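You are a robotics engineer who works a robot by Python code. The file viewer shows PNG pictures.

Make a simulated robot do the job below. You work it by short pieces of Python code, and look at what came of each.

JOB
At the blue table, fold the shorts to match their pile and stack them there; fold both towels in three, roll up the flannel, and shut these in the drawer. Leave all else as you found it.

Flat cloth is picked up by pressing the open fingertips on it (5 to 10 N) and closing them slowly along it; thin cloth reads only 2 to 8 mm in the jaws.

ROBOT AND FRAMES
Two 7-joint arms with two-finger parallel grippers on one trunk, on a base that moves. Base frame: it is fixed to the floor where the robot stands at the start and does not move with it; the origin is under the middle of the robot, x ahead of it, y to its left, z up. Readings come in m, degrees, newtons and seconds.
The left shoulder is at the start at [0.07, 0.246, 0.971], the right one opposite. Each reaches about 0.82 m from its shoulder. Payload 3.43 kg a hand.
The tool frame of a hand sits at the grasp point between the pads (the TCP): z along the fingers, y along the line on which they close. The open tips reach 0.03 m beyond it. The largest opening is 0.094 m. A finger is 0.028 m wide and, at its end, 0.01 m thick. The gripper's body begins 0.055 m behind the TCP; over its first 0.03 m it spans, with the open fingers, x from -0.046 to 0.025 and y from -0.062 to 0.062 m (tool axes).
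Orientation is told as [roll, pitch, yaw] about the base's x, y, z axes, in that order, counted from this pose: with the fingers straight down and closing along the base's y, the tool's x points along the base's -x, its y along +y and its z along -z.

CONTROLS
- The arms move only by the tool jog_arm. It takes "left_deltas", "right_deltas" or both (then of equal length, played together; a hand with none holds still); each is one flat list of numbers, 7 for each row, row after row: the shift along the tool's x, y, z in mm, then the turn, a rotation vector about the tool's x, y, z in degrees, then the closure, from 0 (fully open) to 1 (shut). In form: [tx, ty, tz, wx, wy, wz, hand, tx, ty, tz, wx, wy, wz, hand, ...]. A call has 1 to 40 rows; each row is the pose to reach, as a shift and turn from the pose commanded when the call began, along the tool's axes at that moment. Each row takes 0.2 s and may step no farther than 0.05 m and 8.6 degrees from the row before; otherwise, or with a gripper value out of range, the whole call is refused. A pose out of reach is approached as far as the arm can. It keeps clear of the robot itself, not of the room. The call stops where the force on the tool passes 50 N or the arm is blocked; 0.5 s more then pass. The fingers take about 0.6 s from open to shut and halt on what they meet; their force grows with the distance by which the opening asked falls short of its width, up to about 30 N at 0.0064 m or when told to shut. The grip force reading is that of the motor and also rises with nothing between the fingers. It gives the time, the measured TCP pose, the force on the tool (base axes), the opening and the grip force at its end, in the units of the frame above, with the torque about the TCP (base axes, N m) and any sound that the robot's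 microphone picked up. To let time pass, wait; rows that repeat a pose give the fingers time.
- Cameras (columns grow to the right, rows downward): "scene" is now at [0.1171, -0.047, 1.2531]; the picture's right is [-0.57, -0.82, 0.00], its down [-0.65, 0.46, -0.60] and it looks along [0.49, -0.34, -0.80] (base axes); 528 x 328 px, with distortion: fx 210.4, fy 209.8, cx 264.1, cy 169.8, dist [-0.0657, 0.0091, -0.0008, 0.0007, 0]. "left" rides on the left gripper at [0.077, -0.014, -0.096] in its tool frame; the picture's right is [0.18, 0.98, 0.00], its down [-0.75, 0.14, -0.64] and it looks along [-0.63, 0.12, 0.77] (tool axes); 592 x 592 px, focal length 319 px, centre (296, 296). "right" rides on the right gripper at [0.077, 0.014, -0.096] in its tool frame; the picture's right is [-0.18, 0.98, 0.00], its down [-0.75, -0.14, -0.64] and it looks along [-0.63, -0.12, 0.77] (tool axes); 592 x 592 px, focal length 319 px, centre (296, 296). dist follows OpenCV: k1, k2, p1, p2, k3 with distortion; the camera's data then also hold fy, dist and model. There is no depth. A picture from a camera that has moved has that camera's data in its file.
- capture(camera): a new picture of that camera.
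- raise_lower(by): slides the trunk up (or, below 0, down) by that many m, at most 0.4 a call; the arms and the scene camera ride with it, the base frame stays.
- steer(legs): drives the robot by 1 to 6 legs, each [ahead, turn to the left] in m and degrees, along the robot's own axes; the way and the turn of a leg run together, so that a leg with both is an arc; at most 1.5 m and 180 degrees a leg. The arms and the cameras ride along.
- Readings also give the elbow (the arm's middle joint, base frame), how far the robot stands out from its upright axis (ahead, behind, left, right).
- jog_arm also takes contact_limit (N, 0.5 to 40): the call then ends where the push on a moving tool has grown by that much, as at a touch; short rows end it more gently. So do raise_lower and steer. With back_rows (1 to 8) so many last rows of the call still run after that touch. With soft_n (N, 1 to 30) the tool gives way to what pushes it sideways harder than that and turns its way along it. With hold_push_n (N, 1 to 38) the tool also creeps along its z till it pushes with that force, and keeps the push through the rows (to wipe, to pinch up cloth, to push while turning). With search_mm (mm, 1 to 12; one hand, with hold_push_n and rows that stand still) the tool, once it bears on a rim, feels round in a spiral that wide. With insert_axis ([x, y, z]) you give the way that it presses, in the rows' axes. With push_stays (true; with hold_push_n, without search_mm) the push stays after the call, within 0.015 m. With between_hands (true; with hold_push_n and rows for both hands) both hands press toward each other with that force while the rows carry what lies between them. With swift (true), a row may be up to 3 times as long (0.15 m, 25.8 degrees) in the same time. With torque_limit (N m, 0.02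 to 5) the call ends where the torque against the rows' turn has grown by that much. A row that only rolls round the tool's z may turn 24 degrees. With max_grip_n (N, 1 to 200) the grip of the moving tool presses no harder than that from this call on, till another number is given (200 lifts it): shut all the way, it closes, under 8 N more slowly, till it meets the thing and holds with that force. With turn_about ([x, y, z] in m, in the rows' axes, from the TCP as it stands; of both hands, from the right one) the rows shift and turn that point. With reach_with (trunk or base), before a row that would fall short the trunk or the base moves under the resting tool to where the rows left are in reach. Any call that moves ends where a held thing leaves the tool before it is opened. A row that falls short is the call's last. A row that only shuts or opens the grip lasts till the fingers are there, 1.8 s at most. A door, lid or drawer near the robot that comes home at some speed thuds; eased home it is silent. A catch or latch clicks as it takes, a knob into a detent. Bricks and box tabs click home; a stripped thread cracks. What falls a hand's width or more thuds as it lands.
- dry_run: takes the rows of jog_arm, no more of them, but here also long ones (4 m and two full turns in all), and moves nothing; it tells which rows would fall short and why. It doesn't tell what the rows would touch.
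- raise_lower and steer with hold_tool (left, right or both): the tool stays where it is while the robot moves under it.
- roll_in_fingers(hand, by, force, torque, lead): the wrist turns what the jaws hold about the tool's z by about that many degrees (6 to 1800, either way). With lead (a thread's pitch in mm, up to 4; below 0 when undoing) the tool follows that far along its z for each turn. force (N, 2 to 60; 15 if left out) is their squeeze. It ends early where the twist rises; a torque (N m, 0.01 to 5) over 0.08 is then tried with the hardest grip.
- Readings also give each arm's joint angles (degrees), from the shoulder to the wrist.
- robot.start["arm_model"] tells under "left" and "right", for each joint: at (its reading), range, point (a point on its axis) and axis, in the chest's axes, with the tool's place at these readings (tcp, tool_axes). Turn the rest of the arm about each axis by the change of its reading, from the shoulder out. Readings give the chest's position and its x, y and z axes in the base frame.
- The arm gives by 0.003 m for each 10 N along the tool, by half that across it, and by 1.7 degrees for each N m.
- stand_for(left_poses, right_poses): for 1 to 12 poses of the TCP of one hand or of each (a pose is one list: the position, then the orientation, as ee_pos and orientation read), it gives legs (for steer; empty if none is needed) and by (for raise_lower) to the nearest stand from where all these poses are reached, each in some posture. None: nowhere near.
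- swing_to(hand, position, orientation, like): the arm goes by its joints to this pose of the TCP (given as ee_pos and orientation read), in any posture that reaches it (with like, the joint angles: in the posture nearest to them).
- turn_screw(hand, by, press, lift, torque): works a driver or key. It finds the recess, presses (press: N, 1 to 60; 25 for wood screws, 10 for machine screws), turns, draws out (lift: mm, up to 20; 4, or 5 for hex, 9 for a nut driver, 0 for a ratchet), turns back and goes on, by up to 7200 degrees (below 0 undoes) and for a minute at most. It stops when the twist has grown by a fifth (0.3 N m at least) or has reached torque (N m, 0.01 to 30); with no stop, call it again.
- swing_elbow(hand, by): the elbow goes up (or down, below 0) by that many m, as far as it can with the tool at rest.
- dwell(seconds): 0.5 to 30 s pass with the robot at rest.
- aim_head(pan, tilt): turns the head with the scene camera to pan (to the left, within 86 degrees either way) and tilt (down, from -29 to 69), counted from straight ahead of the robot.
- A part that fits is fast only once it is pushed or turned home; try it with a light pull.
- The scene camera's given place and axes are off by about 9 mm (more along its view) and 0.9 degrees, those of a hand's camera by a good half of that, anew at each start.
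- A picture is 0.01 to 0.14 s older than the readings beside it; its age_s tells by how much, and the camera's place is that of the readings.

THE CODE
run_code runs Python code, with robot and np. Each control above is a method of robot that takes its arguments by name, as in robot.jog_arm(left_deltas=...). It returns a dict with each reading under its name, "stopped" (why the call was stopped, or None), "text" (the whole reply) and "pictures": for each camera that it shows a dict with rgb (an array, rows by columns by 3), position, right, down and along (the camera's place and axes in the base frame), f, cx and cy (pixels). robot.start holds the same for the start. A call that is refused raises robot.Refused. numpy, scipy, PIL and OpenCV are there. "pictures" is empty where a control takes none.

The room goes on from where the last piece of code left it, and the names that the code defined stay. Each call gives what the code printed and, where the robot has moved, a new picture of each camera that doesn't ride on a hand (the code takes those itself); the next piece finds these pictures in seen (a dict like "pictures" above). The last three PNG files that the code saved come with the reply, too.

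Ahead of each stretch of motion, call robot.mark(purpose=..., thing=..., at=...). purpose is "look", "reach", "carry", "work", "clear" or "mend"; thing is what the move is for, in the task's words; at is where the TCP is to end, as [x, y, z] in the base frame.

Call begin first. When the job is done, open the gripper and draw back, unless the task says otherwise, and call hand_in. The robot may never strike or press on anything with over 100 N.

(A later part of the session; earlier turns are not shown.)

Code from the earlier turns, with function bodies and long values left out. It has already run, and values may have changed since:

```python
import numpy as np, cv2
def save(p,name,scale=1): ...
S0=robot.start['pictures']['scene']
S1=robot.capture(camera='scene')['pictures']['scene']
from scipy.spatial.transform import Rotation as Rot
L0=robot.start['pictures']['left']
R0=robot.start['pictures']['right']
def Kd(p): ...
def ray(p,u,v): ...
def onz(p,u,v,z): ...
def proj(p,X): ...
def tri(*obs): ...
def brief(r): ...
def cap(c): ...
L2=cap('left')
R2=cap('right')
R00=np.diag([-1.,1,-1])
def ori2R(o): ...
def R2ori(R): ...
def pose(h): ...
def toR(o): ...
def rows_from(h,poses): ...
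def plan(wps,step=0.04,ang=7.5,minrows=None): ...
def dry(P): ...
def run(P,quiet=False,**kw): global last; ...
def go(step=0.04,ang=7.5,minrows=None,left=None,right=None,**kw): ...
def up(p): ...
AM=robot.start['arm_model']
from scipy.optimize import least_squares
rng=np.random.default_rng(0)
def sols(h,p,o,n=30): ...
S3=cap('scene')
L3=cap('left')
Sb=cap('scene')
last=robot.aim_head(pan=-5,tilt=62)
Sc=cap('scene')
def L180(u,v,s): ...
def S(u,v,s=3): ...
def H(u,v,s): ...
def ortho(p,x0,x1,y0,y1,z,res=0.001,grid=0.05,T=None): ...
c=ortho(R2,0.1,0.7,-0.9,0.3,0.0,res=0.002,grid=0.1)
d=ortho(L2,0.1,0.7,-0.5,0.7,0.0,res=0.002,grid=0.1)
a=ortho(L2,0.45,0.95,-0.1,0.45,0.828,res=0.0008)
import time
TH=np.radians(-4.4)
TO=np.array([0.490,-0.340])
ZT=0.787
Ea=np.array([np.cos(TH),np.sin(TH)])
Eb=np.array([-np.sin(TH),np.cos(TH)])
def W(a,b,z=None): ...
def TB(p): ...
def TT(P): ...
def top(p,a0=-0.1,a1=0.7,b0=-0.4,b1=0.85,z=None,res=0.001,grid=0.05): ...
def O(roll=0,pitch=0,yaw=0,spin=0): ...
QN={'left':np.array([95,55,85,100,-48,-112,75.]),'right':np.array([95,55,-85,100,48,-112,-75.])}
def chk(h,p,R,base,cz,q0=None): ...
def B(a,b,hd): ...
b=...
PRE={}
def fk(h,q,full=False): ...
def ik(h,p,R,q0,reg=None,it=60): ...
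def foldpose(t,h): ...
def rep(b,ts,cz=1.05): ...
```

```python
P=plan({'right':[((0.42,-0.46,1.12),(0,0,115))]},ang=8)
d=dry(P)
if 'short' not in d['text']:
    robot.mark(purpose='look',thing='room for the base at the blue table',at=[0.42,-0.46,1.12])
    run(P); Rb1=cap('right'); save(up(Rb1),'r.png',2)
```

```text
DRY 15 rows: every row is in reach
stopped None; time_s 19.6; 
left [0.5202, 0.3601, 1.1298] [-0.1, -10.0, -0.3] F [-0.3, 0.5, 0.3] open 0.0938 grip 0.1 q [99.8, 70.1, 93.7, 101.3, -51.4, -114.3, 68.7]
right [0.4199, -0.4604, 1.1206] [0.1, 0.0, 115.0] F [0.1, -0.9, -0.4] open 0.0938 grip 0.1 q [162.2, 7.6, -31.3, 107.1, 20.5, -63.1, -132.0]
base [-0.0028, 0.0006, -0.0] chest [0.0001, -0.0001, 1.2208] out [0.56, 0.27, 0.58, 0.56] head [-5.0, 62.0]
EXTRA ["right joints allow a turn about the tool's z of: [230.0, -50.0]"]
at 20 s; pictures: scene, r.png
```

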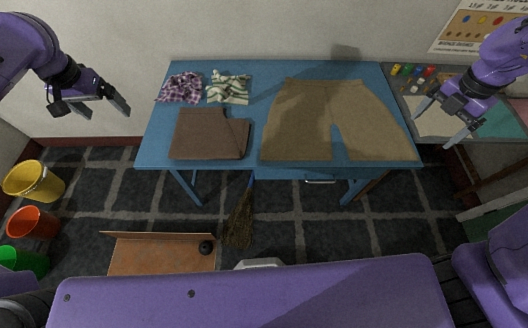

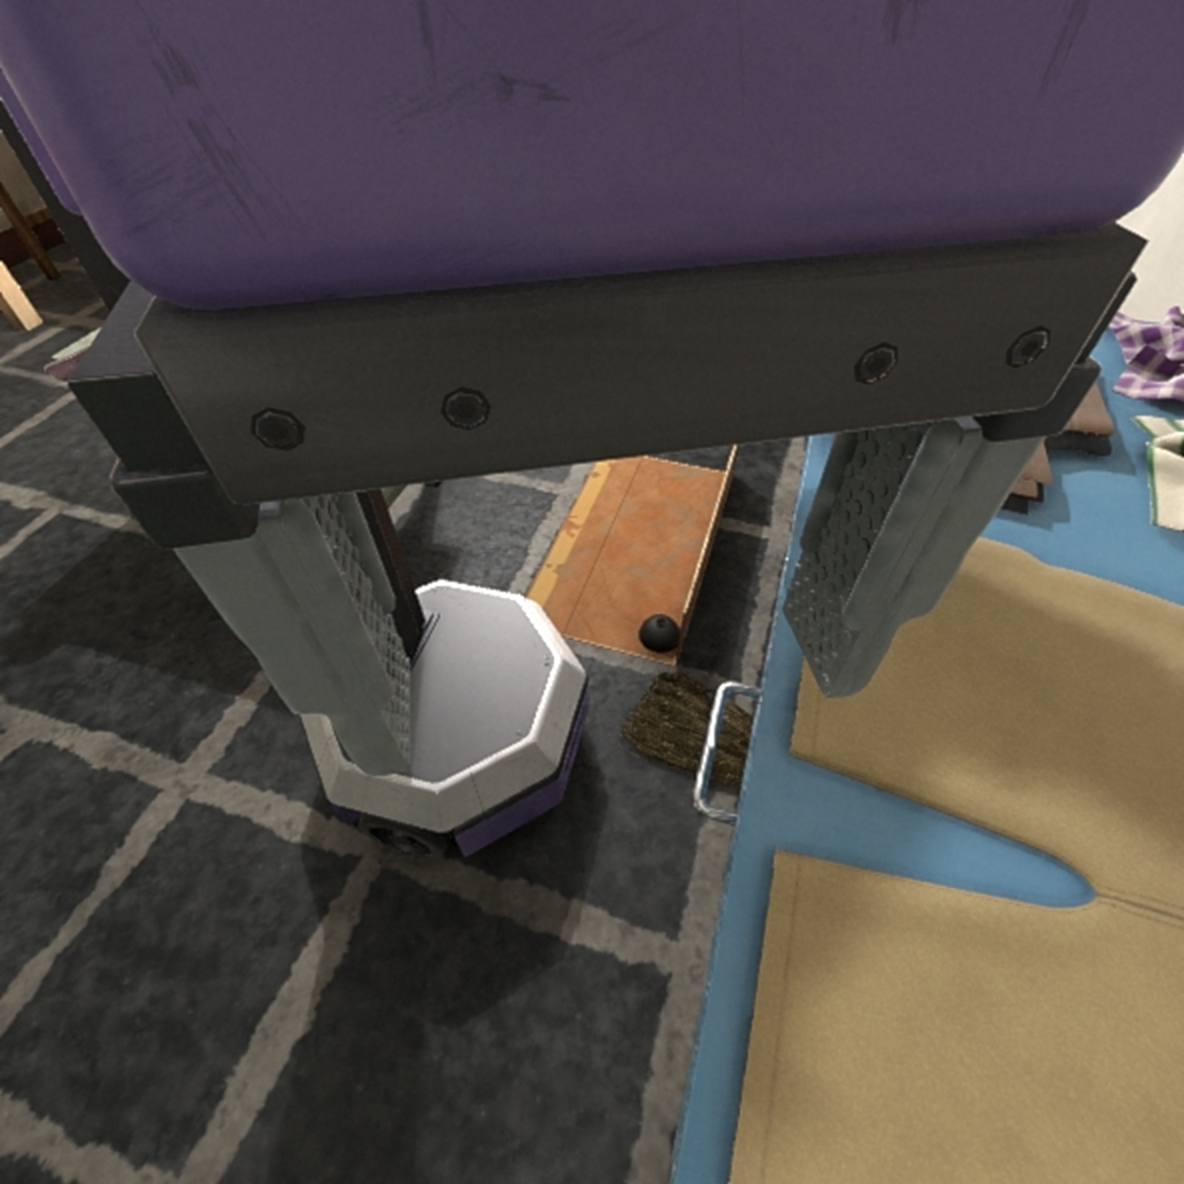

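```python
for z in (0.25,0.3,0.35):
    print(z,[onz(Rb1,*H(u,v,2),z)[:2].round(3) for u,v in [(440,583),(523,597),(556,650),(533,738),(440,788),(338,762),(586,680),(562,785),(447,830),(328,800),(412,660),(435,615)]])
print([onz(Rb1,*H(u,v,2),0.05)[:2].round(3) for u,v in [(468,856),(562,803),(410,855)]])
for u,v in [(412,660),(383,490),(365,490),(125,310),(0,80),(75,212)]:
    o,w=ray(Rb1,*H(u,v,2)); t=(0-o[1])/w[1]; print((u,v),o+t*w)
a=ortho(Rb1,-0.4,0.6,-0.5,0.5,0.3,res=0.0012)
save(a,'a.png')
save(up(Rb1)[150:290,470:592],'b.png',7)
```

```text
0.25 [array([-0.061,  0.193]), array([0.112, 0.199]), array([0.21 , 0.094]), array([ 0.223, -0.085]), array([ 0.107, -0.203]), array([-0.07 , -0.203]), array([0.28 , 0.045]), array([ 0.292, -0.151]), array([ 0.143, -0.262]), array([-0.055, -0.264]), array([-0.037,  0.009]), array([-0.038,  0.115])]
0.3 [array([-0.035,  0.155]), array([0.129, 0.161]), array([0.222, 0.061]), array([ 0.234, -0.108]), array([ 0.124, -0.22 ]), array([-0.044, -0.22 ]), array([0.288, 0.015]), array([ 0.3  , -0.171]), array([ 0.158, -0.276]), array([-0.029, -0.278]), array([-0.013, -0.019]), array([-0.013,  0.082])]
0.35 [array([-0.009,  0.118]), array([0.146, 0.123]), array([0.234, 0.029]), array([ 0.245, -0.132]), array([ 0.141, -0.238]), array([-0.018, -0.238]), array([ 0.297, -0.015]), array([ 0.307, -0.191]), array([ 0.174, -0.29 ]), array([-0.003, -0.292]), array([ 0.012, -0.047]), array([0.011, 0.048])]
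[array([ 0.136, -0.238]), array([ 0.271, -0.105]), array([ 0.035, -0.262])]
(412, 660) [-0.0296  0.      0.2656]
(383, 490) [0.0274 0.     0.6764]
(365, 490) [0.0004 0.     0.6707]
(125, 310) [-0.2243  0.      0.8817]
(0, 80) [-0.2162  0.      1.0828]
(75, 212) [-0.2163  0.      0.9803]
at 20 s; pictures: a.png, b.png
```

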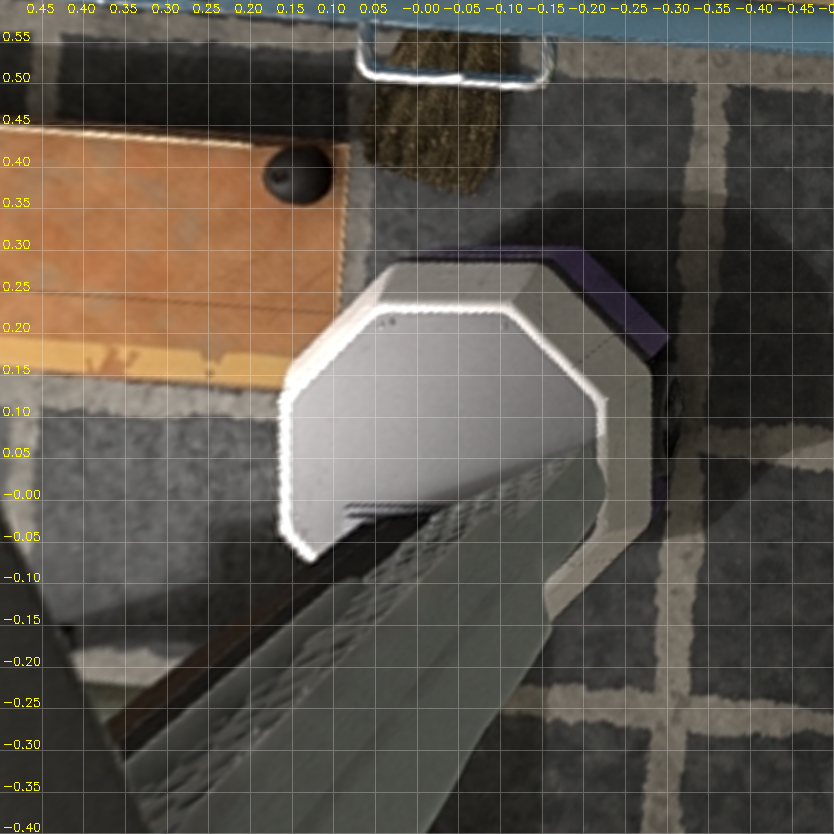

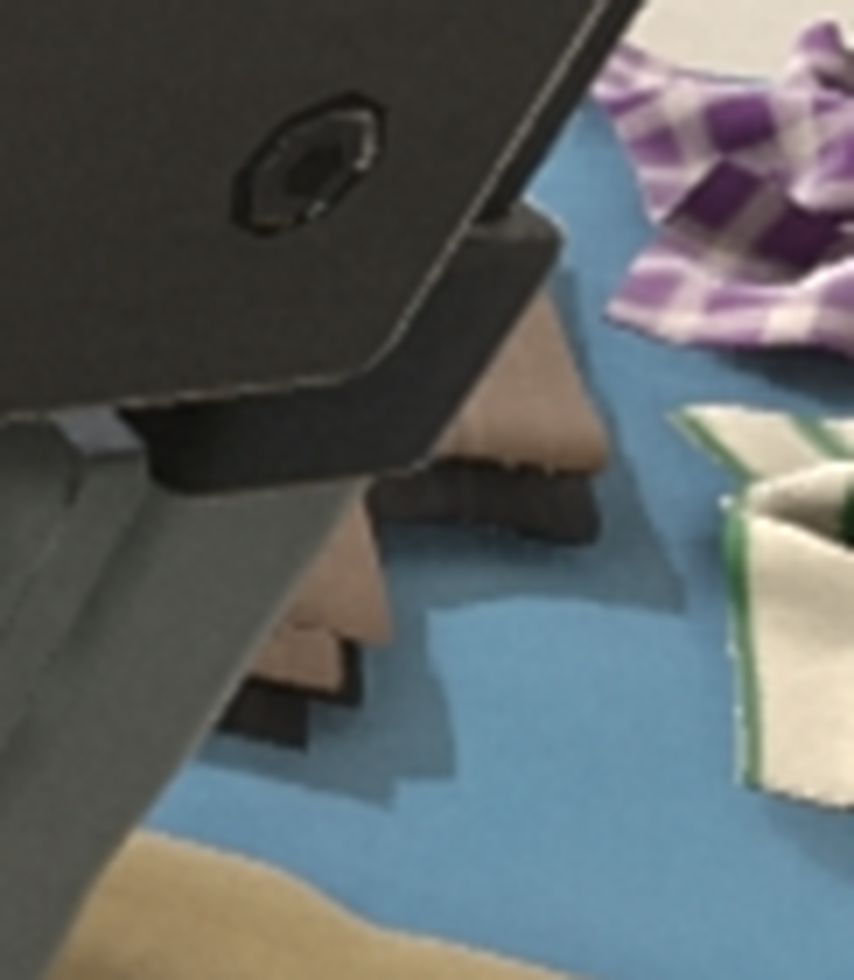

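```python
def segd(p1,p2,q1,q2):
    A=p1+np.linspace(0,1,12)[:,None]*(p2-p1);Bq=q1+np.linspace(0,1,12)[:,None]*(q2-q1)
    return np.linalg.norm(A[:,None]-Bq[None],axis=-1).min()
def caps(h,q):
    P,R,pts,_=fk(h,q,True); cam=P+R@np.array([0.077,0,-0.096])
    return [(pts[1],pts[3],0.06),(pts[3],pts[5],0.05),(pts[5],P-0.07*R[:,2],0.06),(cam,cam,0.03)]
def chestd(h,q):
    d=1
    for p1,p2,r in caps(h,q)[1:]:
        A=p1+np.linspace(0,1,8)[:,None]*(p2-p1)
        e=np.maximum(np.maximum(np.array([-0.15,-0.19,-0.2])-A,A-np.array([0.16,0.19,0.12])),0)
        d=min(d,np.linalg.norm(e,axis=1).min()-r)
    return d
def armd(ql,qr): return min(segd(a[0],a[1],b[0],b[1])-a[2]-b[2] for a in caps('left',ql) for b in caps('right',qr))
def solve(h,p,R,base,cz):
    Rb=Rot.from_euler('z',base[2],degrees=True).as_matrix(); c=np.array([base[0],base[1],cz])
    return ik(h,Rb.T@(np.array(p)-c),Rb.T@R,QN[h])
def both(pl,pr,b,cz):
    ql,el=solve('left',*pl,B(*b),cz); qr,er=solve('right',*pr,B(*b),cz)
    return 'eL %.3f eR %.3f chest %.2f arms %.2f'%(el,er,min(chestd('left',ql),chestd('right',qr)),armd(ql,qr))+' '+str(ql.round(0))+str(qr.round(0))
def fp(t,h,tilt=0,fw=0):
    a,hw,hh=(0.065,0.305,0.22) if h=='left' else (0.455,0.195,0.15)
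    z=0.817+hh*(1-abs(1-2*t))
    return W(a,hw*(1-2*t),z),O(tilt,-fw,0,90)
for b in [(-0.21,-0.20,55),(-0.21,-0.28,55),(-0.21,-0.28,40),(-0.21,-0.28,25),(-0.25,-0.36,40),(-0.25,-0.36,28)]:
    print(b)
    for t in (0,0.25,0.5,0.7,0.85,1): print('  ',t,both(fp(t,'left',0),fp(t,'right',15),b,1.10))
```

```text
(-0.21, -0.2, 55)
   0 eL 0.000 eR 0.000 chest 0.16 arms 0.25 [ 87.  18.  78.  72. -61. -92. 116.][ 91.  -7. -58.  37.  99. -77. -43.]
   0.25 eL 0.000 eR 0.000 chest 0.14 arms 0.08 [104.  15.  78.  96. -48. -97. 143.][107. -17. -59.  73. 105. -83. -63.]
   0.5 eL 0.000 eR 0.000 chest 0.07 arms -0.05 [123.   1.  85.  98. -27. -99. 159.][115. -19. -67.  89. 109. -96. -72.]
   0.7 eL 0.000 eR 0.000 chest 0.00 arms -0.07 [120. -17.  83.  98. -38. -85. 169.][113. -14. -65.  99. 110. -89. -90.]
   0.85 eL 0.063 eR 0.000 chest -0.04 arms -0.03 [110. -20.  80. 102. -51. -73. 169.][ 113.   -6.  -61.  103.  107.  -81. -103.]
   1 eL 0.084 eR 0.000 chest -0.06 arms 0.02 [  -8.  -20.   92.   99. -139. -136.  169.][ 113.    5.  -57.  103.  105.  -74. -116.]
(-0.21, -0.28, 55)
   0 eL 0.000 eR 0.037 chest 0.16 arms 0.28 [ 85.  13.  81.  50. -59. -95. 101.][ 82.   2. -55.   5.  88. -76. -23.]
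   0.25 eL 0.000 eR 0.000 chest 0.15 arms 0.16 [ 101.   19.   79.   87.  -48. -100.  132.][104. -10. -52.  50.  93. -80. -46.]
   0.5 eL 0.000 eR 0.000 chest 0.12 arms 0.02 [ 120.    9.   83.   96.  -29. -103.  151.][118. -16. -56.  76.  97. -87. -61.]
   0.7 eL 0.000 eR 0.000 chest 0.03 arms -0.05 [112.  -5.  83. 102. -42. -92. 166.][110. -18. -64.  90. 111. -89. -77.]
   0.85 eL 0.009 eR 0.000 chest -0.00 arms -0.04 [113. -20.  77.  99. -48. -78. 169.][110. -13. -60.  96. 110. -82. -91.]
   1 eL 0.074 eR 0.000 chest -0.03 arms 0.03 [ 79. -20.  78.  95. -71. -86. 169.][ 110.   -4.  -55.   99.  108.  -75. -105.]
(-0.21, -0.28, 40)
   0 eL 0.000 eR 0.091 chest 0.14 arms 0.27 [ 87.  44.  79.  77. -62. -92. 111.][ 83. -13. -34.   5.  60. -68. -24.]
   0.25 eL 0.000 eR 0.023 chest 0.15 arms 0.23 [ 104.   44.   76.  105.  -50. -101.  141.][ 93.  -9. -31.  11.  68. -83. -25.]
   0.5 eL 0.000 eR 0.000 chest 0.12 arms 0.09 [ 122.   29.   79.  111.  -29. -103.  161.][117. -15. -33.  51.  75. -83. -45.]
   0.7 eL 0.000 eR 0.000 chest 0.07 arms 0.02 [123.   8.  73. 115. -40. -81. 169.][119. -17. -36.  72.  82. -73. -67.]
   0.85 eL 0.000 eR 0.000 chest 0.01 arms 0.00 [129. -14.  67. 108. -39. -61. 169.][116. -18. -41.  81.  90. -71. -81.]
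   1 eL 0.054 eR 0.000 chest 0.01 arms 0.01 [111. -20.  67. 100. -50. -61. 169.][108. -18. -49.  86. 105. -74. -92.]
(-0.21, -0.28, 25)
   0 eL 0.000 eR 0.164 chest 0.13 arms 0.29 [ 88.  72.  77.  95. -65. -90. 115.][ 92. -19.  21.  22.   0. -52. -23.]
   0.25 eL 0.000 eR 0.080 chest 0.13 arms 0.23 [ 106.   70.   75.  120.  -51. -106.  148.][ 90. -20.  10.   6.  22. -76. -23.]
   0.5 eL 0.000 eR 0.023 chest 0.12 arms 0.15 [ 131.   49.   71.  125.  -28. -105.  169.][100. -17. -14.  11.  55. -92. -25.]
   0.7 eL 0.000 eR 0.000 chest 0.08 arms 0.08 [139.  19.  60. 127. -36. -68. 169.][110. -17. -18.  40.  60. -77. -46.]
   0.85 eL 0.000 eR 0.000 chest 0.05 arms 0.04 [141.  -8.  58. 119. -34. -48. 169.][113. -18. -22.  57.  67. -68. -63.]
   1 eL 0.035 eR 0.000 chest 0.03 arms 0.04 [128. -20.  58. 107. -36. -45. 169.][111. -18. -28.  66.  76. -64. -78.]
(-0.25, -0.36, 40)
   0 eL 0.000 eR 0.166 chest 0.14 arms 0.26 [ 84.  26.  83.  38. -57. -95.  91.][ 82. -15. -40.   5.  62. -59. -25.]
   0.25 eL 0.000 eR 0.095 chest 0.15 arms 0.23 [ 101.   38.   78.   84.  -49. -103.  127.][ 89. -10. -36.   5.  66. -75. -24.]
   0.5 eL 0.000 eR 0.038 chest 0.16 arms 0.17 [ 118.   30.   77.   98.  -31. -108.  150.][ 96.  -4. -33.   5.  72. -93. -21.]
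   0.7 eL 0.000 eR 0.000 chest 0.15 arms 0.08 [111.  18.  77. 107. -44. -94. 164.][100.  -7. -40.  27.  80. -86. -39.]
   0.85 eL 0.000 eR 0.000 chest 0.10 arms 0.02 [111.   1.  70. 105. -50. -79. 169.][104. -12. -43.  51.  87. -77. -59.]
   1 eL 0.006 eR 0.000 chest 0.04 arms 0.01 [113. -20.  63.  96. -49. -63. 169.][100. -15. -52.  62. 101. -77. -73.]
(-0.25, -0.36, 28)
   0 eL 0.000 eR 0.222 chest 0.13 arms 0.30 [ 85.  54.  81.  63. -59. -92.  99.][ 92. -19.  11.  20.   8. -46. -24.]
   0.25 eL 0.000 eR 0.152 chest 0.14 arms 0.28 [ 103.   60.   77.   99.  -51. -105.  133.][ 97. -20. -23.  20.  52. -61. -31.]
   0.5 eL 0.000 eR 0.082 chest 0.14 arms 0.17 [ 122.   49.   75.  111.  -31. -112.  158.][ 96. -16. -22.   5.  58. -85. -23.]
   0.7 eL 0.000 eR 0.038 chest 0.14 arms 0.10 [117.  33.  71. 119. -45. -91. 169.][ 99. -15. -24.  20.  62. -80. -36.]
   0.85 eL 0.000 eR 0.011 chest 0.11 arms 0.08 [125.   8.  58. 116. -47. -65. 169.][ 90.  -9. -29.  11.  67. -85. -37.]
   1 eL 0.000 eR 0.000 chest 0.08 arms 0.03 [126. -17.  54. 105. -42. -49. 169.][ 95. -12. -33.  33.  74. -75. -55.]
at 20 s; pictures: none, as the robot has not moved
```

```python
QN2={'left':np.array([100,20,75,90,-50,-95,-30.]),'right':np.array([105,-5,-55,50,90,-80,-50.])}
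def solve(h,p,R,base,cz,q0=None):
    Rb=Rot.from_euler('z',base[2],degrees=True).as_matrix(); c=np.array([base[0],base[1],cz])
    return ik(h,Rb.T@(np.array(p)-c),Rb.T@R,QN2[h] if q0 is None else q0,it=30)
def fpos(t,h):
    a,hw,hh=(0.06,0.305,0.20) if h=='left' else (0.455,0.195,0.15)
    return W(a,hw*(1-2*t),0.817+hh*(1-abs(1-2*t)))
def arc(b,d,dt):
    th=np.radians(b[2]); k=np.radians(dt); ch=d*(np.sinc(k/2/np.pi))
    return (b[0]+ch*np.cos(th+k/2),b[1]+ch*np.sin(th+k/2),b[2]+dt)
def score(t,b,cz,oL,oR):
    ql,el=solve('left',fpos(t,'left'),O(oL[0],oL[1],0,-90),B(*b),cz); qr,er=solve('right',fpos(t,'right'),O(oR[0],oR[1],0,90),B(*b),cz)
    return min(min(chestd('left',ql),chestd('right',qr))+0.0,armd(ql,qr))-5*(el+er)-0.002*max(0,22-qr[3]),ql,qr
def evalp(x,verb=False):
    b1=tuple(x[:3]); b2=arc(b1,x[3],x[4]); ts=x[5]; cz=x[6]; out=[]
    for t,b,oL,oR in [(0,b1,(0,0),(20,0)),(ts,b1,(x[7],0),(35,-15)),(ts,b2,(x[7],0),(35,-15)),((1+ts)/2,b2,(x[7]/2+7,0),(35,-15)),(1,b2,(15,0),(28,-15))]:
        s,ql,qr=score(t,b,cz,oL,oR); out.append(s)
        if verb: print(round(t,2),np.round(b,2),round(s,3),ql.round(0),qr.round(0))
    return min(out)
x=np.array([-0.21,-0.25,52,-0.12,-25,0.55,1.10,-15]); lo=np.array([-0.3,-0.45,30,-0.35,-60,0.3,1.05,-30]); hi=np.array([-0.19,0.0,80,0.1,10,0.8,1.22,10])
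best=evalp(x); t0=time.time(); sg=(hi-lo)*0.08
while time.time()-t0<40:
    y=np.clip(x+sg*rng.normal(size=8)*rng.choice([0.3,1]),lo,hi); s=evalp(y)
    if s>best: x,best=y,s
print(x,best); evalp(x,True)
```

```text
[ -0.19    -0.273   62.7316  -0.1705 -16.2728   0.5492   1.1936 -17.0867] 0.061989211350476706
0 [-0.19 -0.27 62.73] 0.083 [ 73.  -6.  82.  24. -66. -86. -96.] [ 75.   8. -52.  11.  92. -65. -36.]
0.55 [-0.19 -0.27 62.73] 0.092 [ 95.   6.  84.  98. -44. -90. -37.] [ 121.   -7.  -45.  108.  131.  -64. -125.]
0.55 [-0.29 -0.41 46.46] 0.128 [ 93.  19.  83.  77. -39. -98. -51.] [ 85.   2. -53.  11.  96. -57. -56.]
0.77 [-0.29 -0.41 46.46] 0.073 [ 92.   3.  73.  89. -62. -86. -27.] [ 94.  -5. -43.  49. 111. -52. -95.]
1 [-0.29 -0.41 46.46] 0.062 [  57.  -20.   82.   72.  -91. -118.   -1.] [  91.   -3.  -42.   58.  114.  -51. -107.]
at 20 s; pictures: none, as the robot has not moved
```

```python
print('door',onz(Sb,*S(765,645),0),onz(Sb,*S(1025,695),0),'leg of side table',onz(Sb,*S(1065,808),0))
def wrap(x): return (x+180)%360-180
def legs_to(b,back=False):
    x,y,h=last['robot x, y, heading']; dx,dy=b[0]-x,b[1]-y; d=np.hypot(dx,dy); an=np.degrees(np.arctan2(dy,dx))
    if back: an+=180; d=-d
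    return [[0.0,float(wrap(an-h))],[float(d),0.0],[0.0,float(wrap(b[2]-an))]]
def baseT():
    x,y,h=last['robot x, y, heading']; t=TB([x,y,0]); return np.array([t[0],t[1],h-np.degrees(TH)])
lg=legs_to(B(-0.215,-0.24,60)); print(lg)
robot.mark(purpose='reach',thing='shorts',at=list(map(float,W(0.06,0.305,0.9))))
last=robot.steer(legs=lg); brief(last); print(baseT())
last=robot.aim_head(pan=-35,tilt=62)
S4=cap('scene'); L4=cap('left'); R4=cap('right')
save(S4,'s.png',3); save(np.hstack([up(L4),up(R4)]),'h.png',1.3); save(top(S4),'t.png')
```

```text
door [ 0.404 -1.486 -0.   ] [-0.411  -1.4174  0.    ] leg of side table [-0.4728 -1.0586  0.    ]
[[0.0, -65.22559609389978], [0.6205065291659336, 0.0], [0.0, 120.82559609389978]]
stopped None; time_s 30.8; 
left [0.2635, 0.0713, 1.1292] [-0.1, -10.1, 55.4] F [-1.2, 0.4, 0.3] open 0.0938 grip 0.0 q [100.2, 70.1, 93.2, 101.4, -51.6, -114.2, 69.3]
right [0.8798, -0.4782, 1.1203] [0.2, 0.0, 170.2] F [0.5, -0.3, -0.4] open 0.0938 grip 0.1 q [162.1, 7.7, -31.2, 107.1, 20.4, -63.0, -131.8]
base [0.2637, -0.5601, 55.1] chest [0.2622, -0.5608, 1.2208] out [0.55, 0.27, 0.58, 0.56] head [-5.0, 62.0]
[-0.2087 -0.2368 59.5   ]
at 32 s; pictures: scene, s.png, h.png, t.png
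```

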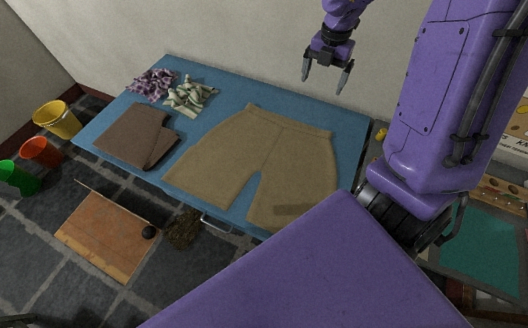

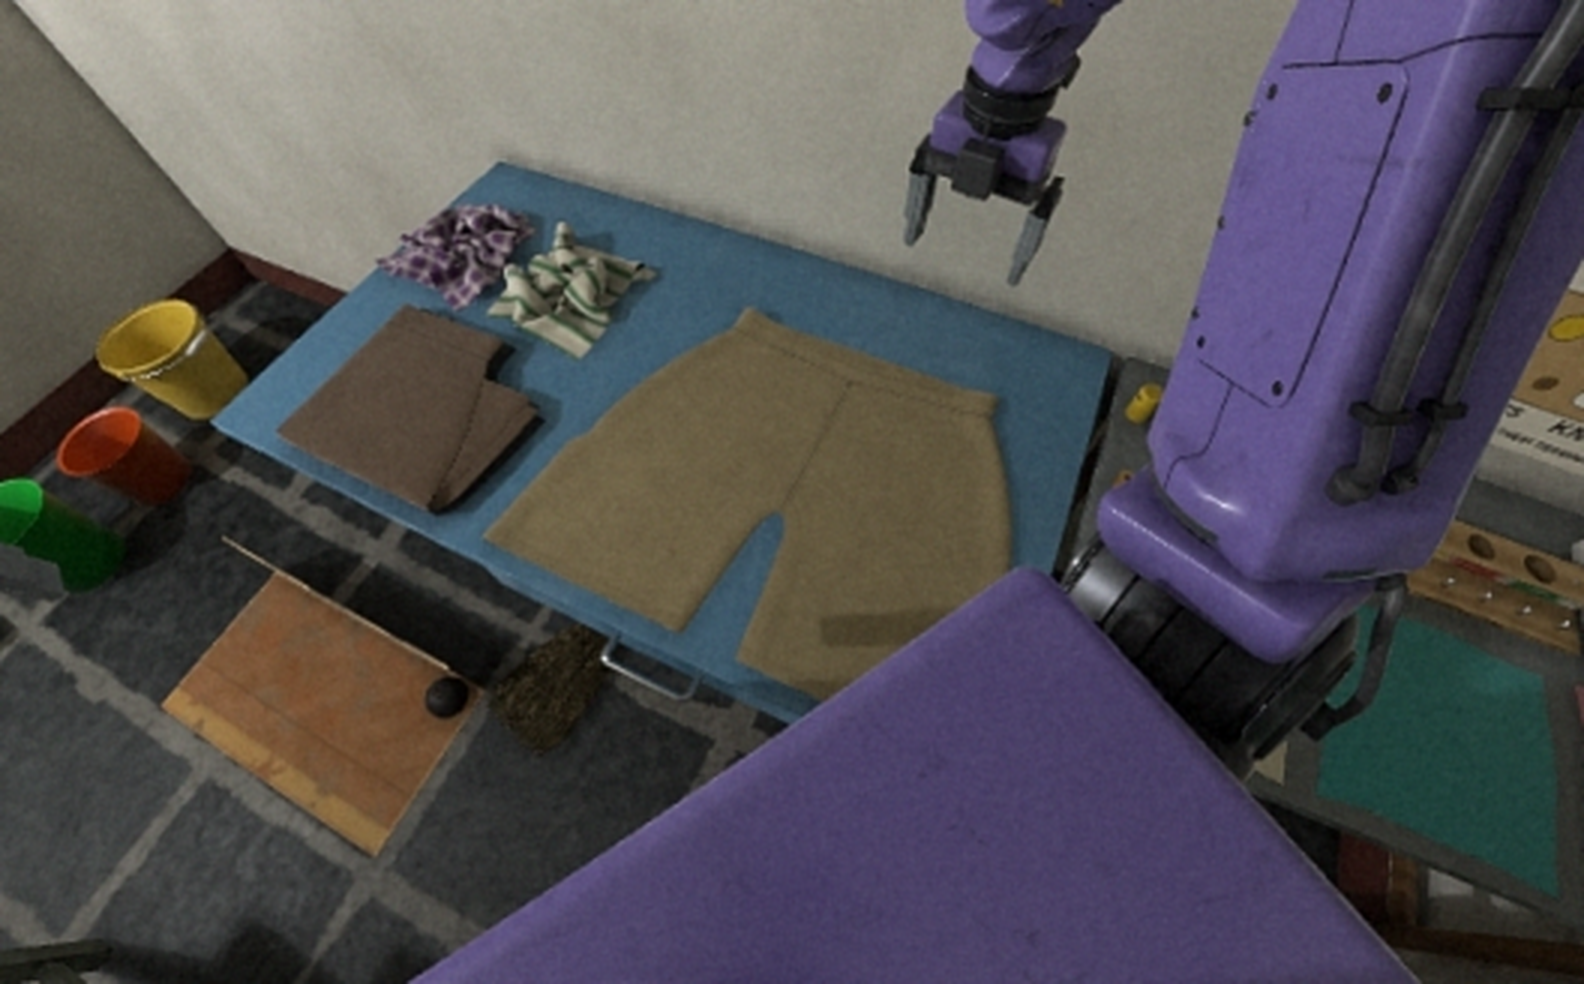

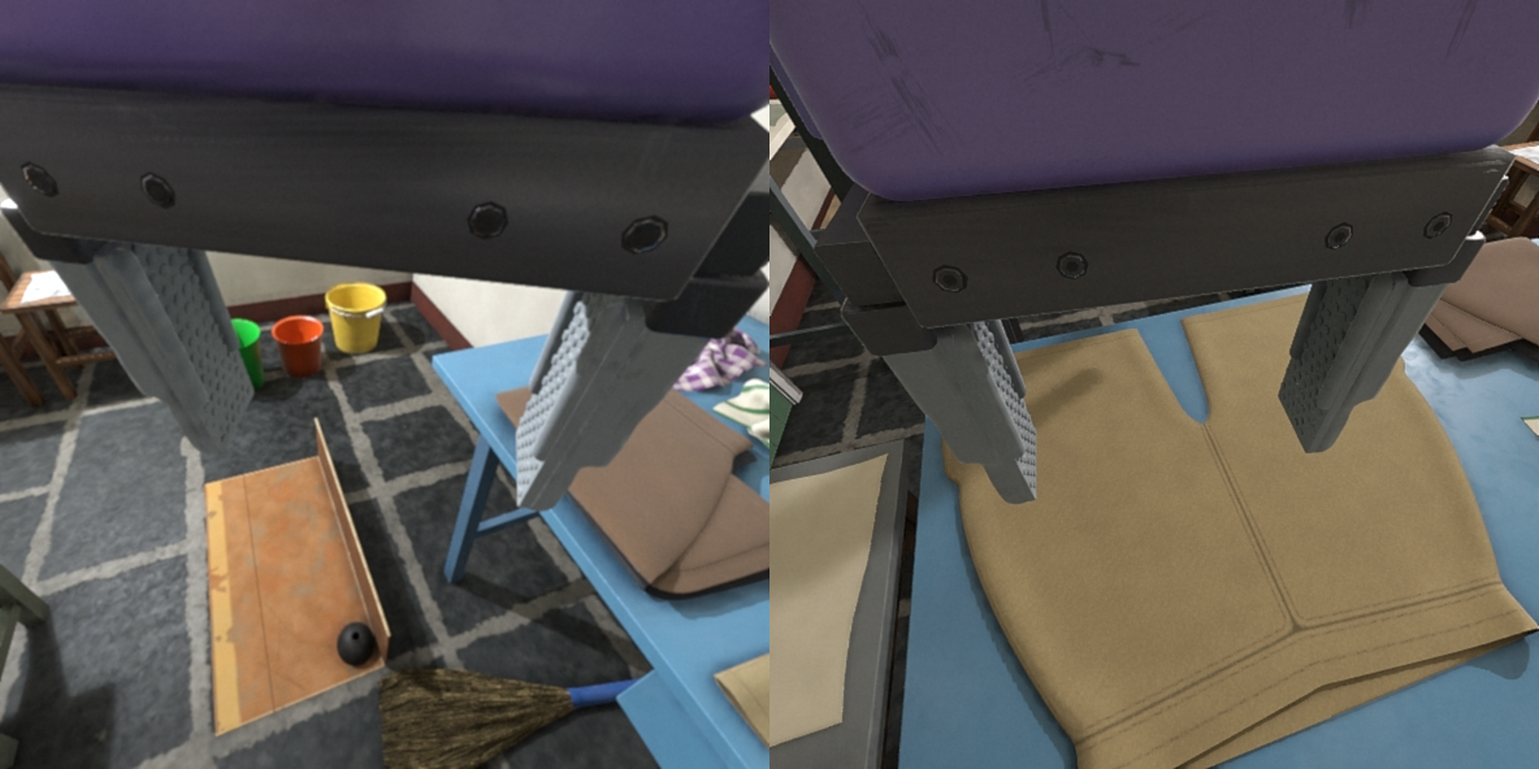

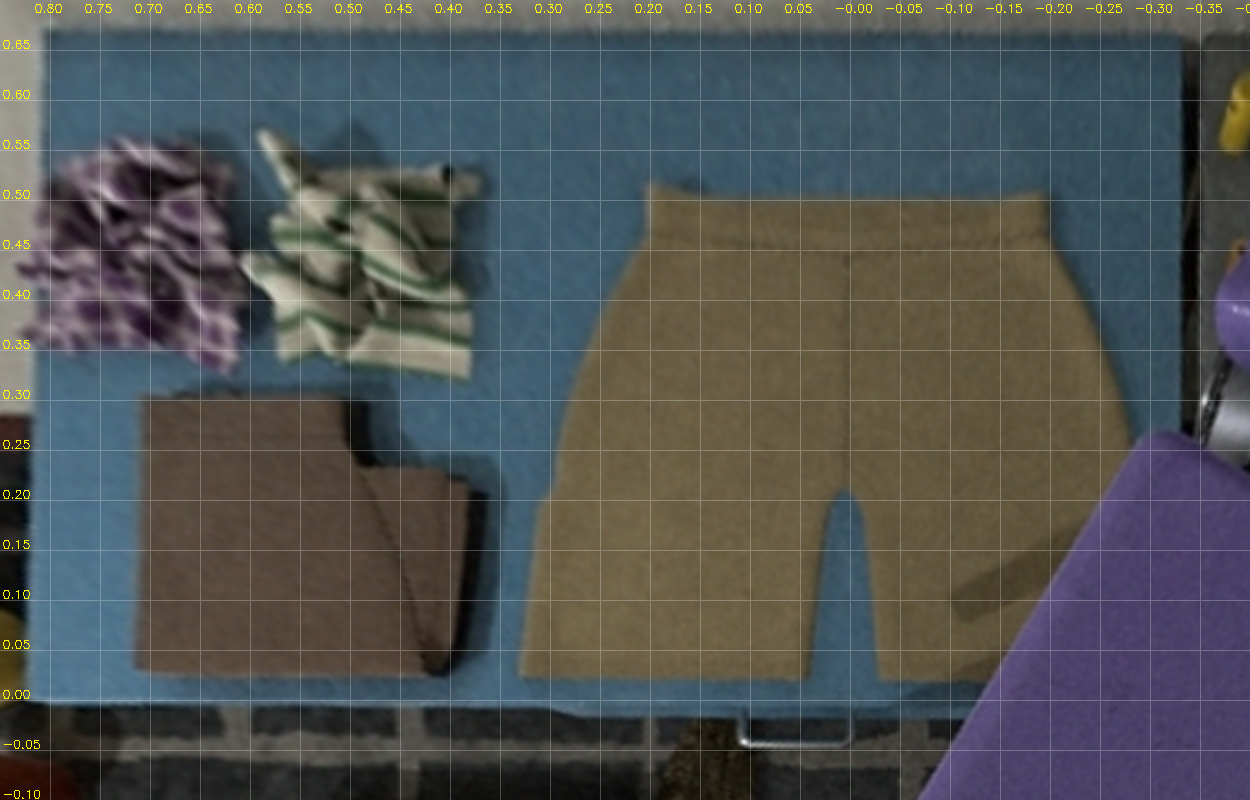

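```python
def g_of(w): return float(1-w/0.094)
hovL=(W(0.06,0.305,0.92),O(0,0,0,-90),g_of(0.055)); hovR=(W(0.455,0.195,0.92),O(20,0,0,90),g_of(0.055))
P=plan({'left':[hovL,(W(0.06,0.305,0.815),)],'right':[hovR,(W(0.455,0.195,0.815),)]},ang=8); d=dry(P)
```

```text
DRY 22 rows: right hand would fall short: row 21, 22 (row 21: the arm is stretched; short by 0.009 m and 0.0 degrees; the last pose is in reach with the trunk moved by -0.05 m; with reach_with the robot looks for a place from which the rows are in reach)
at 32 s; pictures: scene
```

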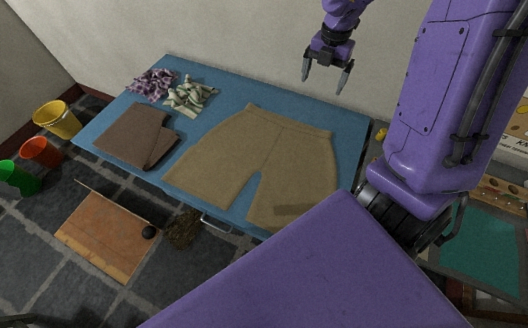

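```python
robot.mark(purpose='reach',thing='shorts',at=list(map(float,W(0.06,0.305,0.82))))
last=robot.raise_lower(by=-0.07)
P=plan({'left':[hovL,(W(0.06,0.305,0.815),)],'right':[hovR,(W(0.455,0.195,0.815),)]},ang=8); d=dry(P)
if 'short' not in d['text']:
    go(left=[hovL],right=[hovR],ang=8)
    S5=cap('scene'); L5=cap('left'); R5=cap('right')
    save(np.hstack([up(L5),up(R5)]),'h.png',1.5)
    save(np.hstack([top(L5,-0.08,0.25,0.1,0.45,res=0.0005,grid=0.02),top(R5,0.3,0.63,0.05,0.4,res=0.0005,grid=0.02)]),'t.png')
```

```text
DRY 22 rows: every row is in reach
stopped None; time_s 38.6; 
left [0.5736, -0.0409, 0.9199] [-0.2, 0.0, -94.2] F [0.2, -0.3, -0.7] open 0.0547 grip 0.0 q [78.6, 9.7, 102.7, 58.3, -67.5, -114.2, -64.7]
right [0.9581, -0.1806, 0.9183] [0.0, -20.0, 85.7] F [0.4, -0.5, 0.4] open 0.0541 grip 0.1 q [107.3, 6.9, -18.1, 43.1, 52.6, -63.1, -42.1]
base [0.2637, -0.5601, 55.1] chest [0.2628, -0.5611, 1.1507] out [0.75, 0.27, 0.34, 0.44] head [-35.0, 62.0]
EXTRA ["left joints allow a turn about the tool's z of: [110.0, -280.0]", "right joints allow a turn about the tool's z of: [210.0, -140.0]"]
at 39 s; pictures: scene, h.png, t.png
```

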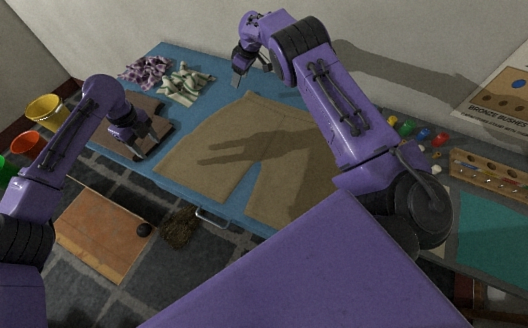

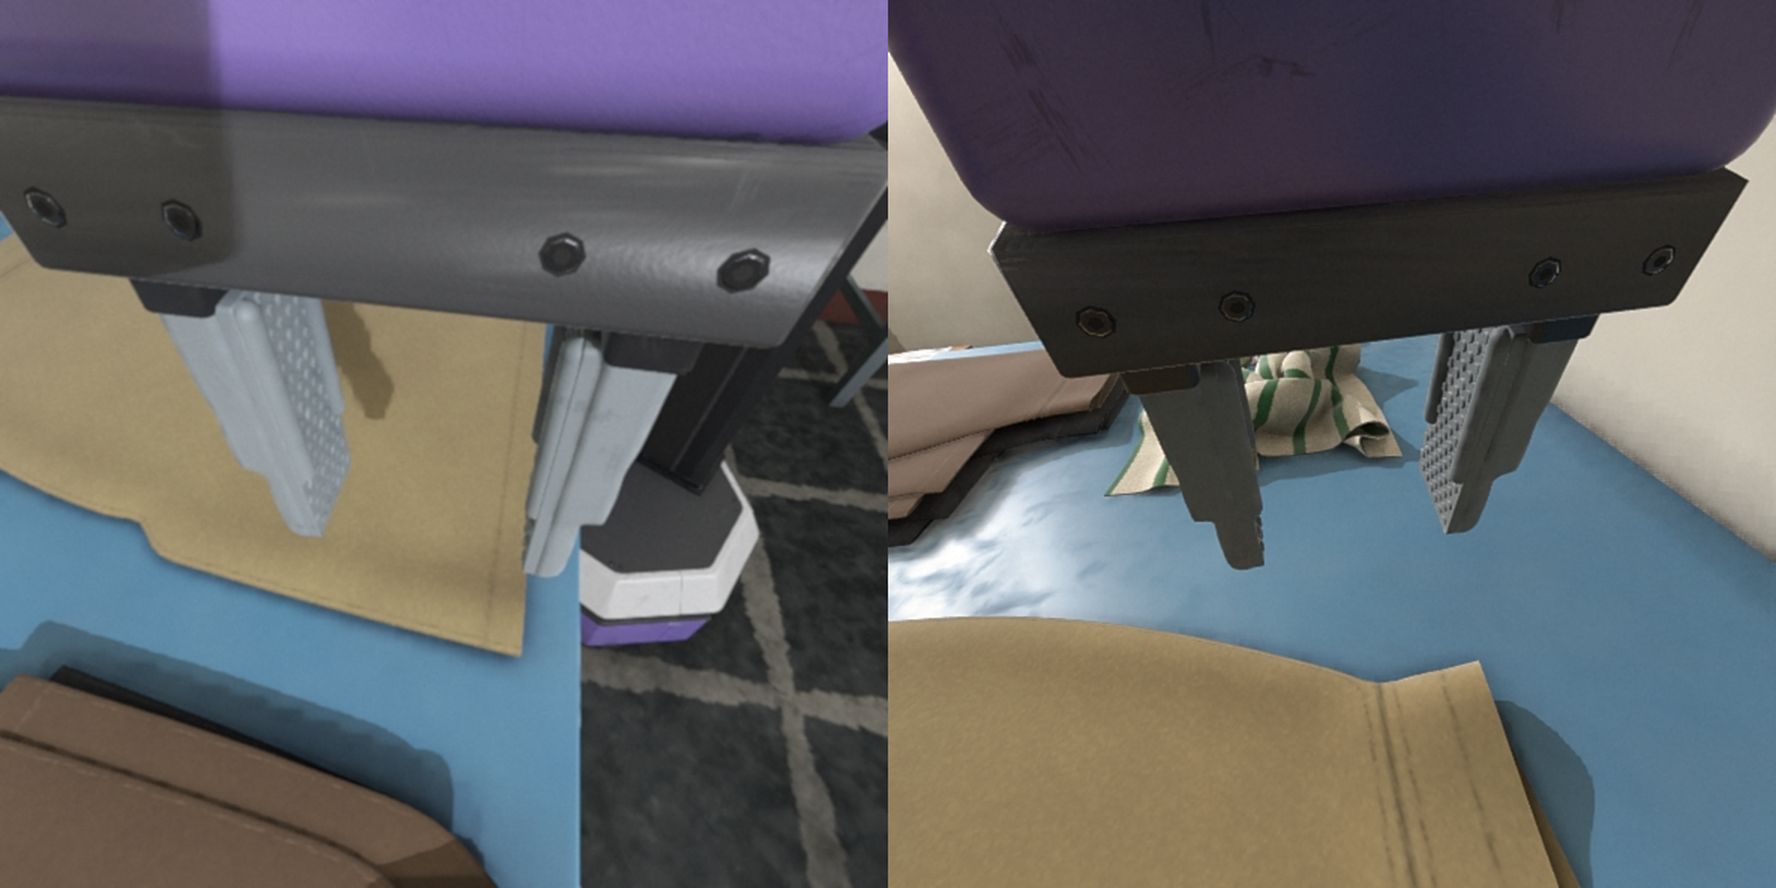

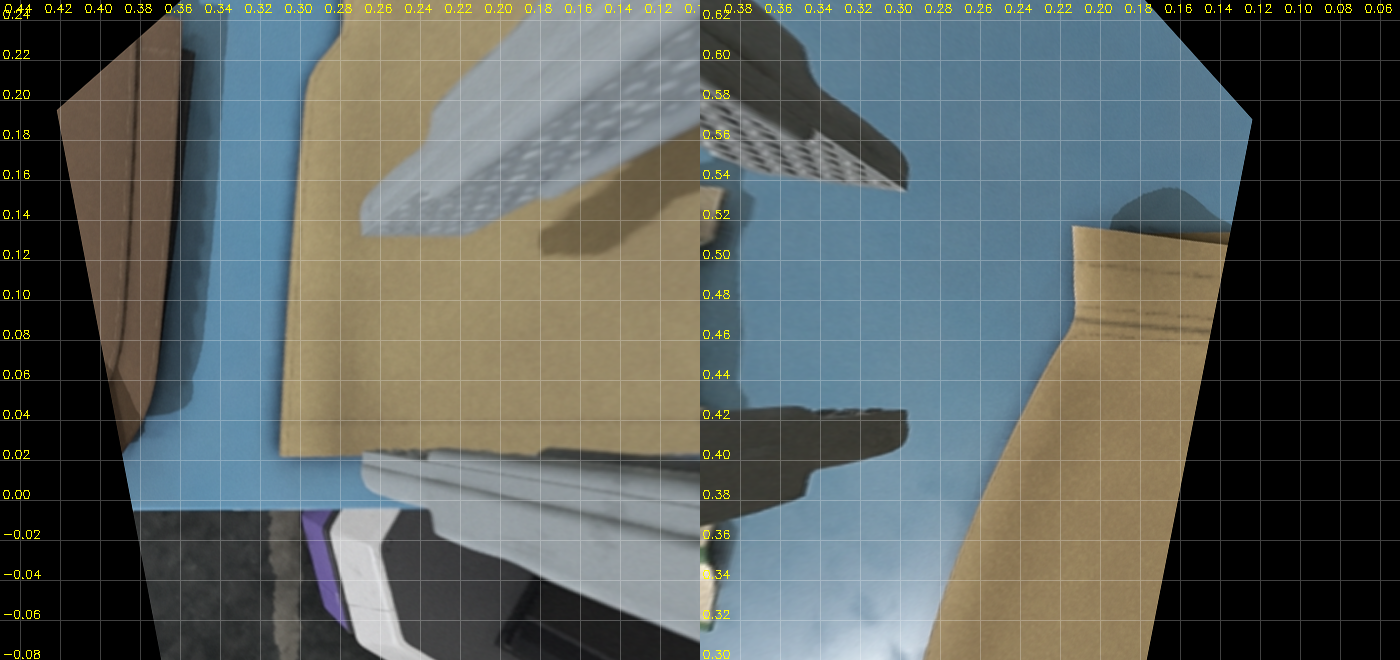

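```python
CAMOF={}
for n in 'S0 S1 S2 S3 S4 S5 Sc'.split(): globals()[n]['cam']='scene'
for n in 'L0 L2 L3 L4 L5'.split(): globals()[n]['cam']='left'
for n in 'R0 R2 R4 R5 Rb1'.split(): globals()[n]['cam']='right'
OBS={
'FL':[(Sc,S(403,498)),(S3,S(559,621)),(L3,H(393,987,2)),(L2,H(20,481,1.5)),(S1,S(503,485)),(S4,S(212,422)),(L4,H(433,355,1.3))],
'BL':[(Sc,S(514,184)),(S3,S(745,375)),(L3,H(632,453,2)),(S1,S(738,258)),(S4,S(499,162))],
'FR':[(Sc,S(1270,497)),(S3,S(1504,908)),(R2,H(641,585,1.5))],
'BR':[(Sc,S(1135,185)),(S3,S(1352,502)),(S1,S(1445,378)),(S0,S(785,128)),(S4,S(1112,352))],
'HL':[(L5,H(521,656,1.5)),(L2,H(520,572,1.5)),(L4,H(714,674,1.3)),(S4,S(484,539)),(Sc,S(782,483)),(S3,S(912,711))],
'HLi':[(Rb1,H(791,750,2)),(R4,H(412,319,1.3)),(S4,S(679,630)),(Sc,S(996,484)),(S3,S(1150,787)),(S0,S(773,408)),(S1,S(1270,668))],
'HRi':[(R2,H(343,593,1.5)),(Rb1,H(775,852,2)),(R4,H(367,330,1.3)),(S4,S(737,659)),(Sc,S(1049,483)),(S0,S(833,385)),(S1,S(1357,693))],
'HR':[(R2,H(622,560,1.5)),(Sc,S(1258,484)),(S3,S(1487,884))],
'CR':[(Rb1,H(1094,893,2)),(R4,H(433,423,1.3)),(R2,H(319,451,1.5)),(S4,S(775,513)),(Sc,S(1002,372))],
'WL':[(R5,H(591,662,1.5)),(S4,S(749,307)),(Sc,S(858,232)),(S3,S(1046,487)),(S1,S(1095,355)),(R4,H(768,629,1.3))],
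'WR':[(S4,S(999,397)),(Sc,S(1088,239)),(S3,S(1290,546)),(S1,S(1388,415)),(S0,S(753,175))],
'TW':[(L2,H(511,349,1.5)),(L3,H(1060,717,2)),(R5,H(217,495,1.5)),(R2,H(36,413,1.5)),(S4,S(583,356)),(Sc,S(744,315)),(S3,S(918,537))],
'P1':[(L3,H(705,654,2)),(L2,H(278,315,1.5)),(Sc,S(541,323)),(S4,S(408,305))],
'P2':[(L3,H(663,997,2)),(L2,H(149,474,1.5)),(Sc,S(505,472)),(S4,S(277,433)),(L4,H(496,395,1.3))],
'BD':[(L0,S(612,123,1.5)),(L2,H(309,780,1.5)),(Rb1,H(676,665,2)),(S4,S(487,688)),(Sc,S(648,722)),(L4,H(384,670,1.3))],
}
def fix(p,x):
    raw=p.get('raw',p)
    Rc=np.array([raw['right'],raw['down'],raw['along']]).T; u,_,vt=np.linalg.svd(Rc); Rc=u@vt
    R=Rc@Rot.from_rotvec(x[3:]).as_matrix()
    q=dict(raw); q.update(position=np.array(raw['position'])+Rc@x[:3],right=R[:,0],down=R[:,1],along=R[:,2],raw=raw); return q
CI={'scene':0,'left':1,'right':2}
def ba(OBS,zt=None):
    names=list(OBS); X0=np.array([tri(*[(p,*uv) for p,uv in OBS[n]])[0] for n in names])
    def f(v,verb=False):
        c=v[:18].reshape(3,6); z=v[18]; X=v[19:].reshape(-1,3); r=[]
        for i,n in enumerate(names):
            for p,uv in OBS[n]:
                e=(proj(fix(p,c[CI[p['cam']]]),X[i])[0]-uv)/(0.7 if p['cam']=='scene' else 1.0); r+=list(e)
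                if verb and np.linalg.norm(e)>2.5: print('  outlier',n,p['cam'],e)
            if n in('FL','BL','FR','BR'): r.append((X[i,2]-z)/0.001)
            if n=='BD': r.append((X[i,2]-0.005)/0.005)
        r+=list(c[0,:3]/0.006)+list(c[0,3:]/0.009)+list(c[1:,:3].ravel()/0.003)+list(c[1:,3:].ravel()/0.005)
        if zt: r.append((z-zt)/0.001)
        return np.array(r)
    s=least_squares(f,np.r_[np.zeros(18),0.787,X0.ravel()],loss='soft_l1',x_scale=0.01); f(s.x,True)
    print('rms',np.sqrt(np.mean(s.fun**2)),'z',s.x[18]); print(s.x[:18].reshape(3,6))
    for n,X in zip(names,s.x[19:].reshape(-1,3)): print(n,TB(X))
    return s.x[:18].reshape(3,6)
CAL=ba(OBS)
def cap(c):
    p=robot.capture(camera=c)['pictures'][c]; p['cam']=c; return fix(p,CAL[CI[c]])
def FX(p): return fix(p,CAL[CI[p['cam']]])
ims=[]
for h,p in (('left',L5),('right',R5)):
    im=cv2.resize(p['rgb'],None,fx=3,fy=3,interpolation=cv2.INTER_CUBIC); P0,R=pose(h); w=last[h+'_opening']/2
    for pp,col in ((p,(255,0,0)),(FX(p),(0,255,0))):
        for s in(-1,1):
            uv=proj(pp,[P0+R@np.array(v) for v in [(0.014,s*w,0.03),(-0.014,s*w,0.03),(-0.014,s*(w+0.01),0.03),(0.014,s*(w+0.01),0.03)]])
            cv2.polylines(im,[((uv+0.5)*3-0.5).round().astype(np.int32)],True,col,1)
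    ims.append(np.rot90(im,2)[750:1250,450:1300])
save(np.hstack(ims),'a.png')
```

```text
outlier BR scene [-2.8144 -0.5513]
  outlier CR scene [2.9293 0.3416]
  outlier BD left [0.4629 3.7503]
rms 0.7809022612497567 z 0.8016999433409291
[[ 0.0088  0.0028 -0.0036  0.0141 -0.0057 -0.0153]
 [-0.0015 -0.001   0.0044 -0.0083 -0.0013 -0.0021]
 [ 0.0042 -0.0003 -0.0058 -0.0072  0.0081  0.0014]]
FL [-0.0068  0.8051  0.8016]
BL [0.6607 0.8097 0.8018]
FR [ 0.0052 -0.3319  0.8017]
BR [ 0.6721 -0.3272  0.8018]
HL [0.023  0.3135 0.808 ]
HLi [0.025  0.0342 0.8055]
HRi [ 0.0259 -0.0385  0.8032]
HR [ 0.0295 -0.3217  0.8036]
CR [ 0.2124 -0.0019  0.8038]
WL [0.4998 0.1925 0.8184]
WR [ 0.5079 -0.1944  0.8081]
TW [0.3171 0.3718 0.8058]
P1 [0.282  0.6679 0.8267]
P2 [0.0178 0.659  0.8318]
BD [-0.1325  0.6195  0.0044]
at 39 s; pictures: a.png
```

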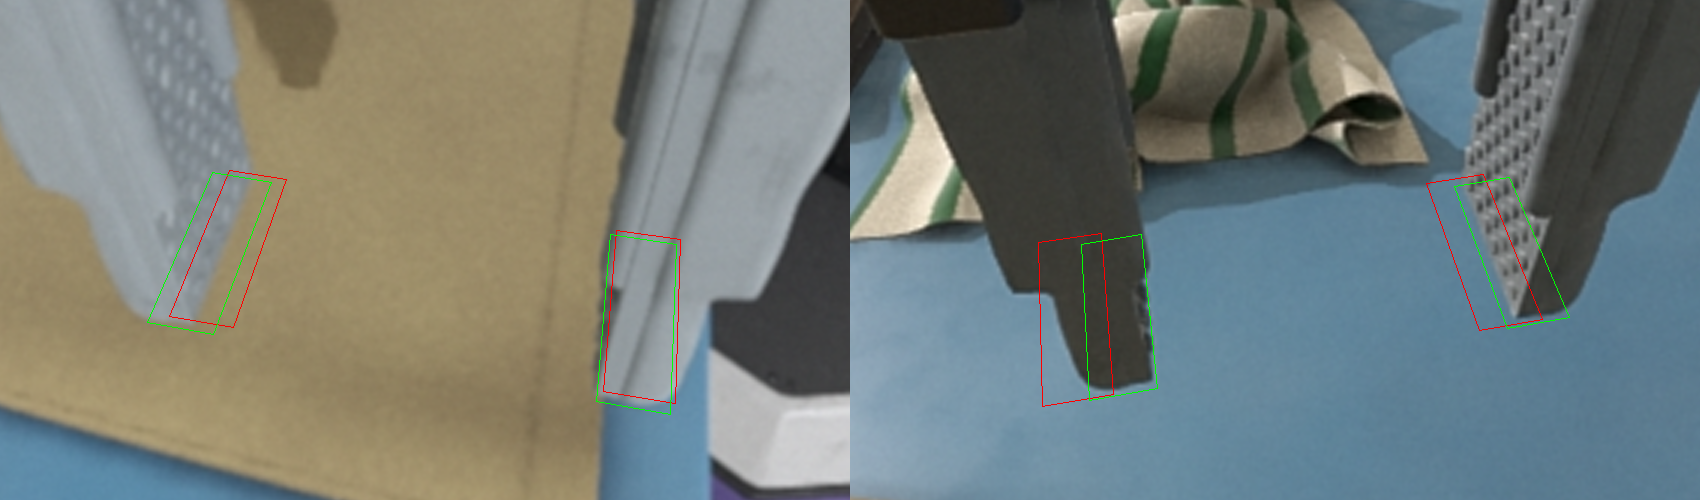

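```python
ZT=0.801
robot.mark(purpose='reach',thing='shorts',at=list(map(float,W(0.063,0.298,0.83))))
go(left=[(W(0.063,0.298,0.852),O(0,0,0,-90),g_of(0.06))],step=0.03,quiet=True)
r=go(left=[(W(0.063,0.298,0.822),)],step=0.004,contact_limit=5)
print(TB(last['left_ee_pos']))
L6=cap('left'); save(up(L6),'l.png',1.5)
```

```text
stopped stopped in row 7 (left hand): the force on the tool changed by as much as was asked; the commanded pose now lies on the row's line, as far along as the tool got; time_s 42.1; 
left [0.5755, -0.0479, 0.8337] [-0.1, 0.1, -94.7] F [0.1, 0.0, 1.3] open 0.0598 grip 0.1 q [71.8, 7.3, 99.2, 53.5, -76.8, -102.3, -72.4]
right [0.958, -0.1807, 0.9184] [-0.1, -20.0, 85.7] F [1.3, -0.2, -0.1] open 0.0541 grip 0.0 q [107.3, 6.9, -18.1, 43.1, 52.6, -63.1, -42.1]
base [0.2637, -0.5601, 55.1] chest [0.2626, -0.5613, 1.1504] out [0.75, 0.27, 0.33, 0.44] head [-35.0, 62.0]
EXTRA ["left joints allow a turn about the tool's z of: [100.0, -250.0]"]
[0.0628 0.2978 0.8337]
at 42 s; pictures: scene, l.png
```

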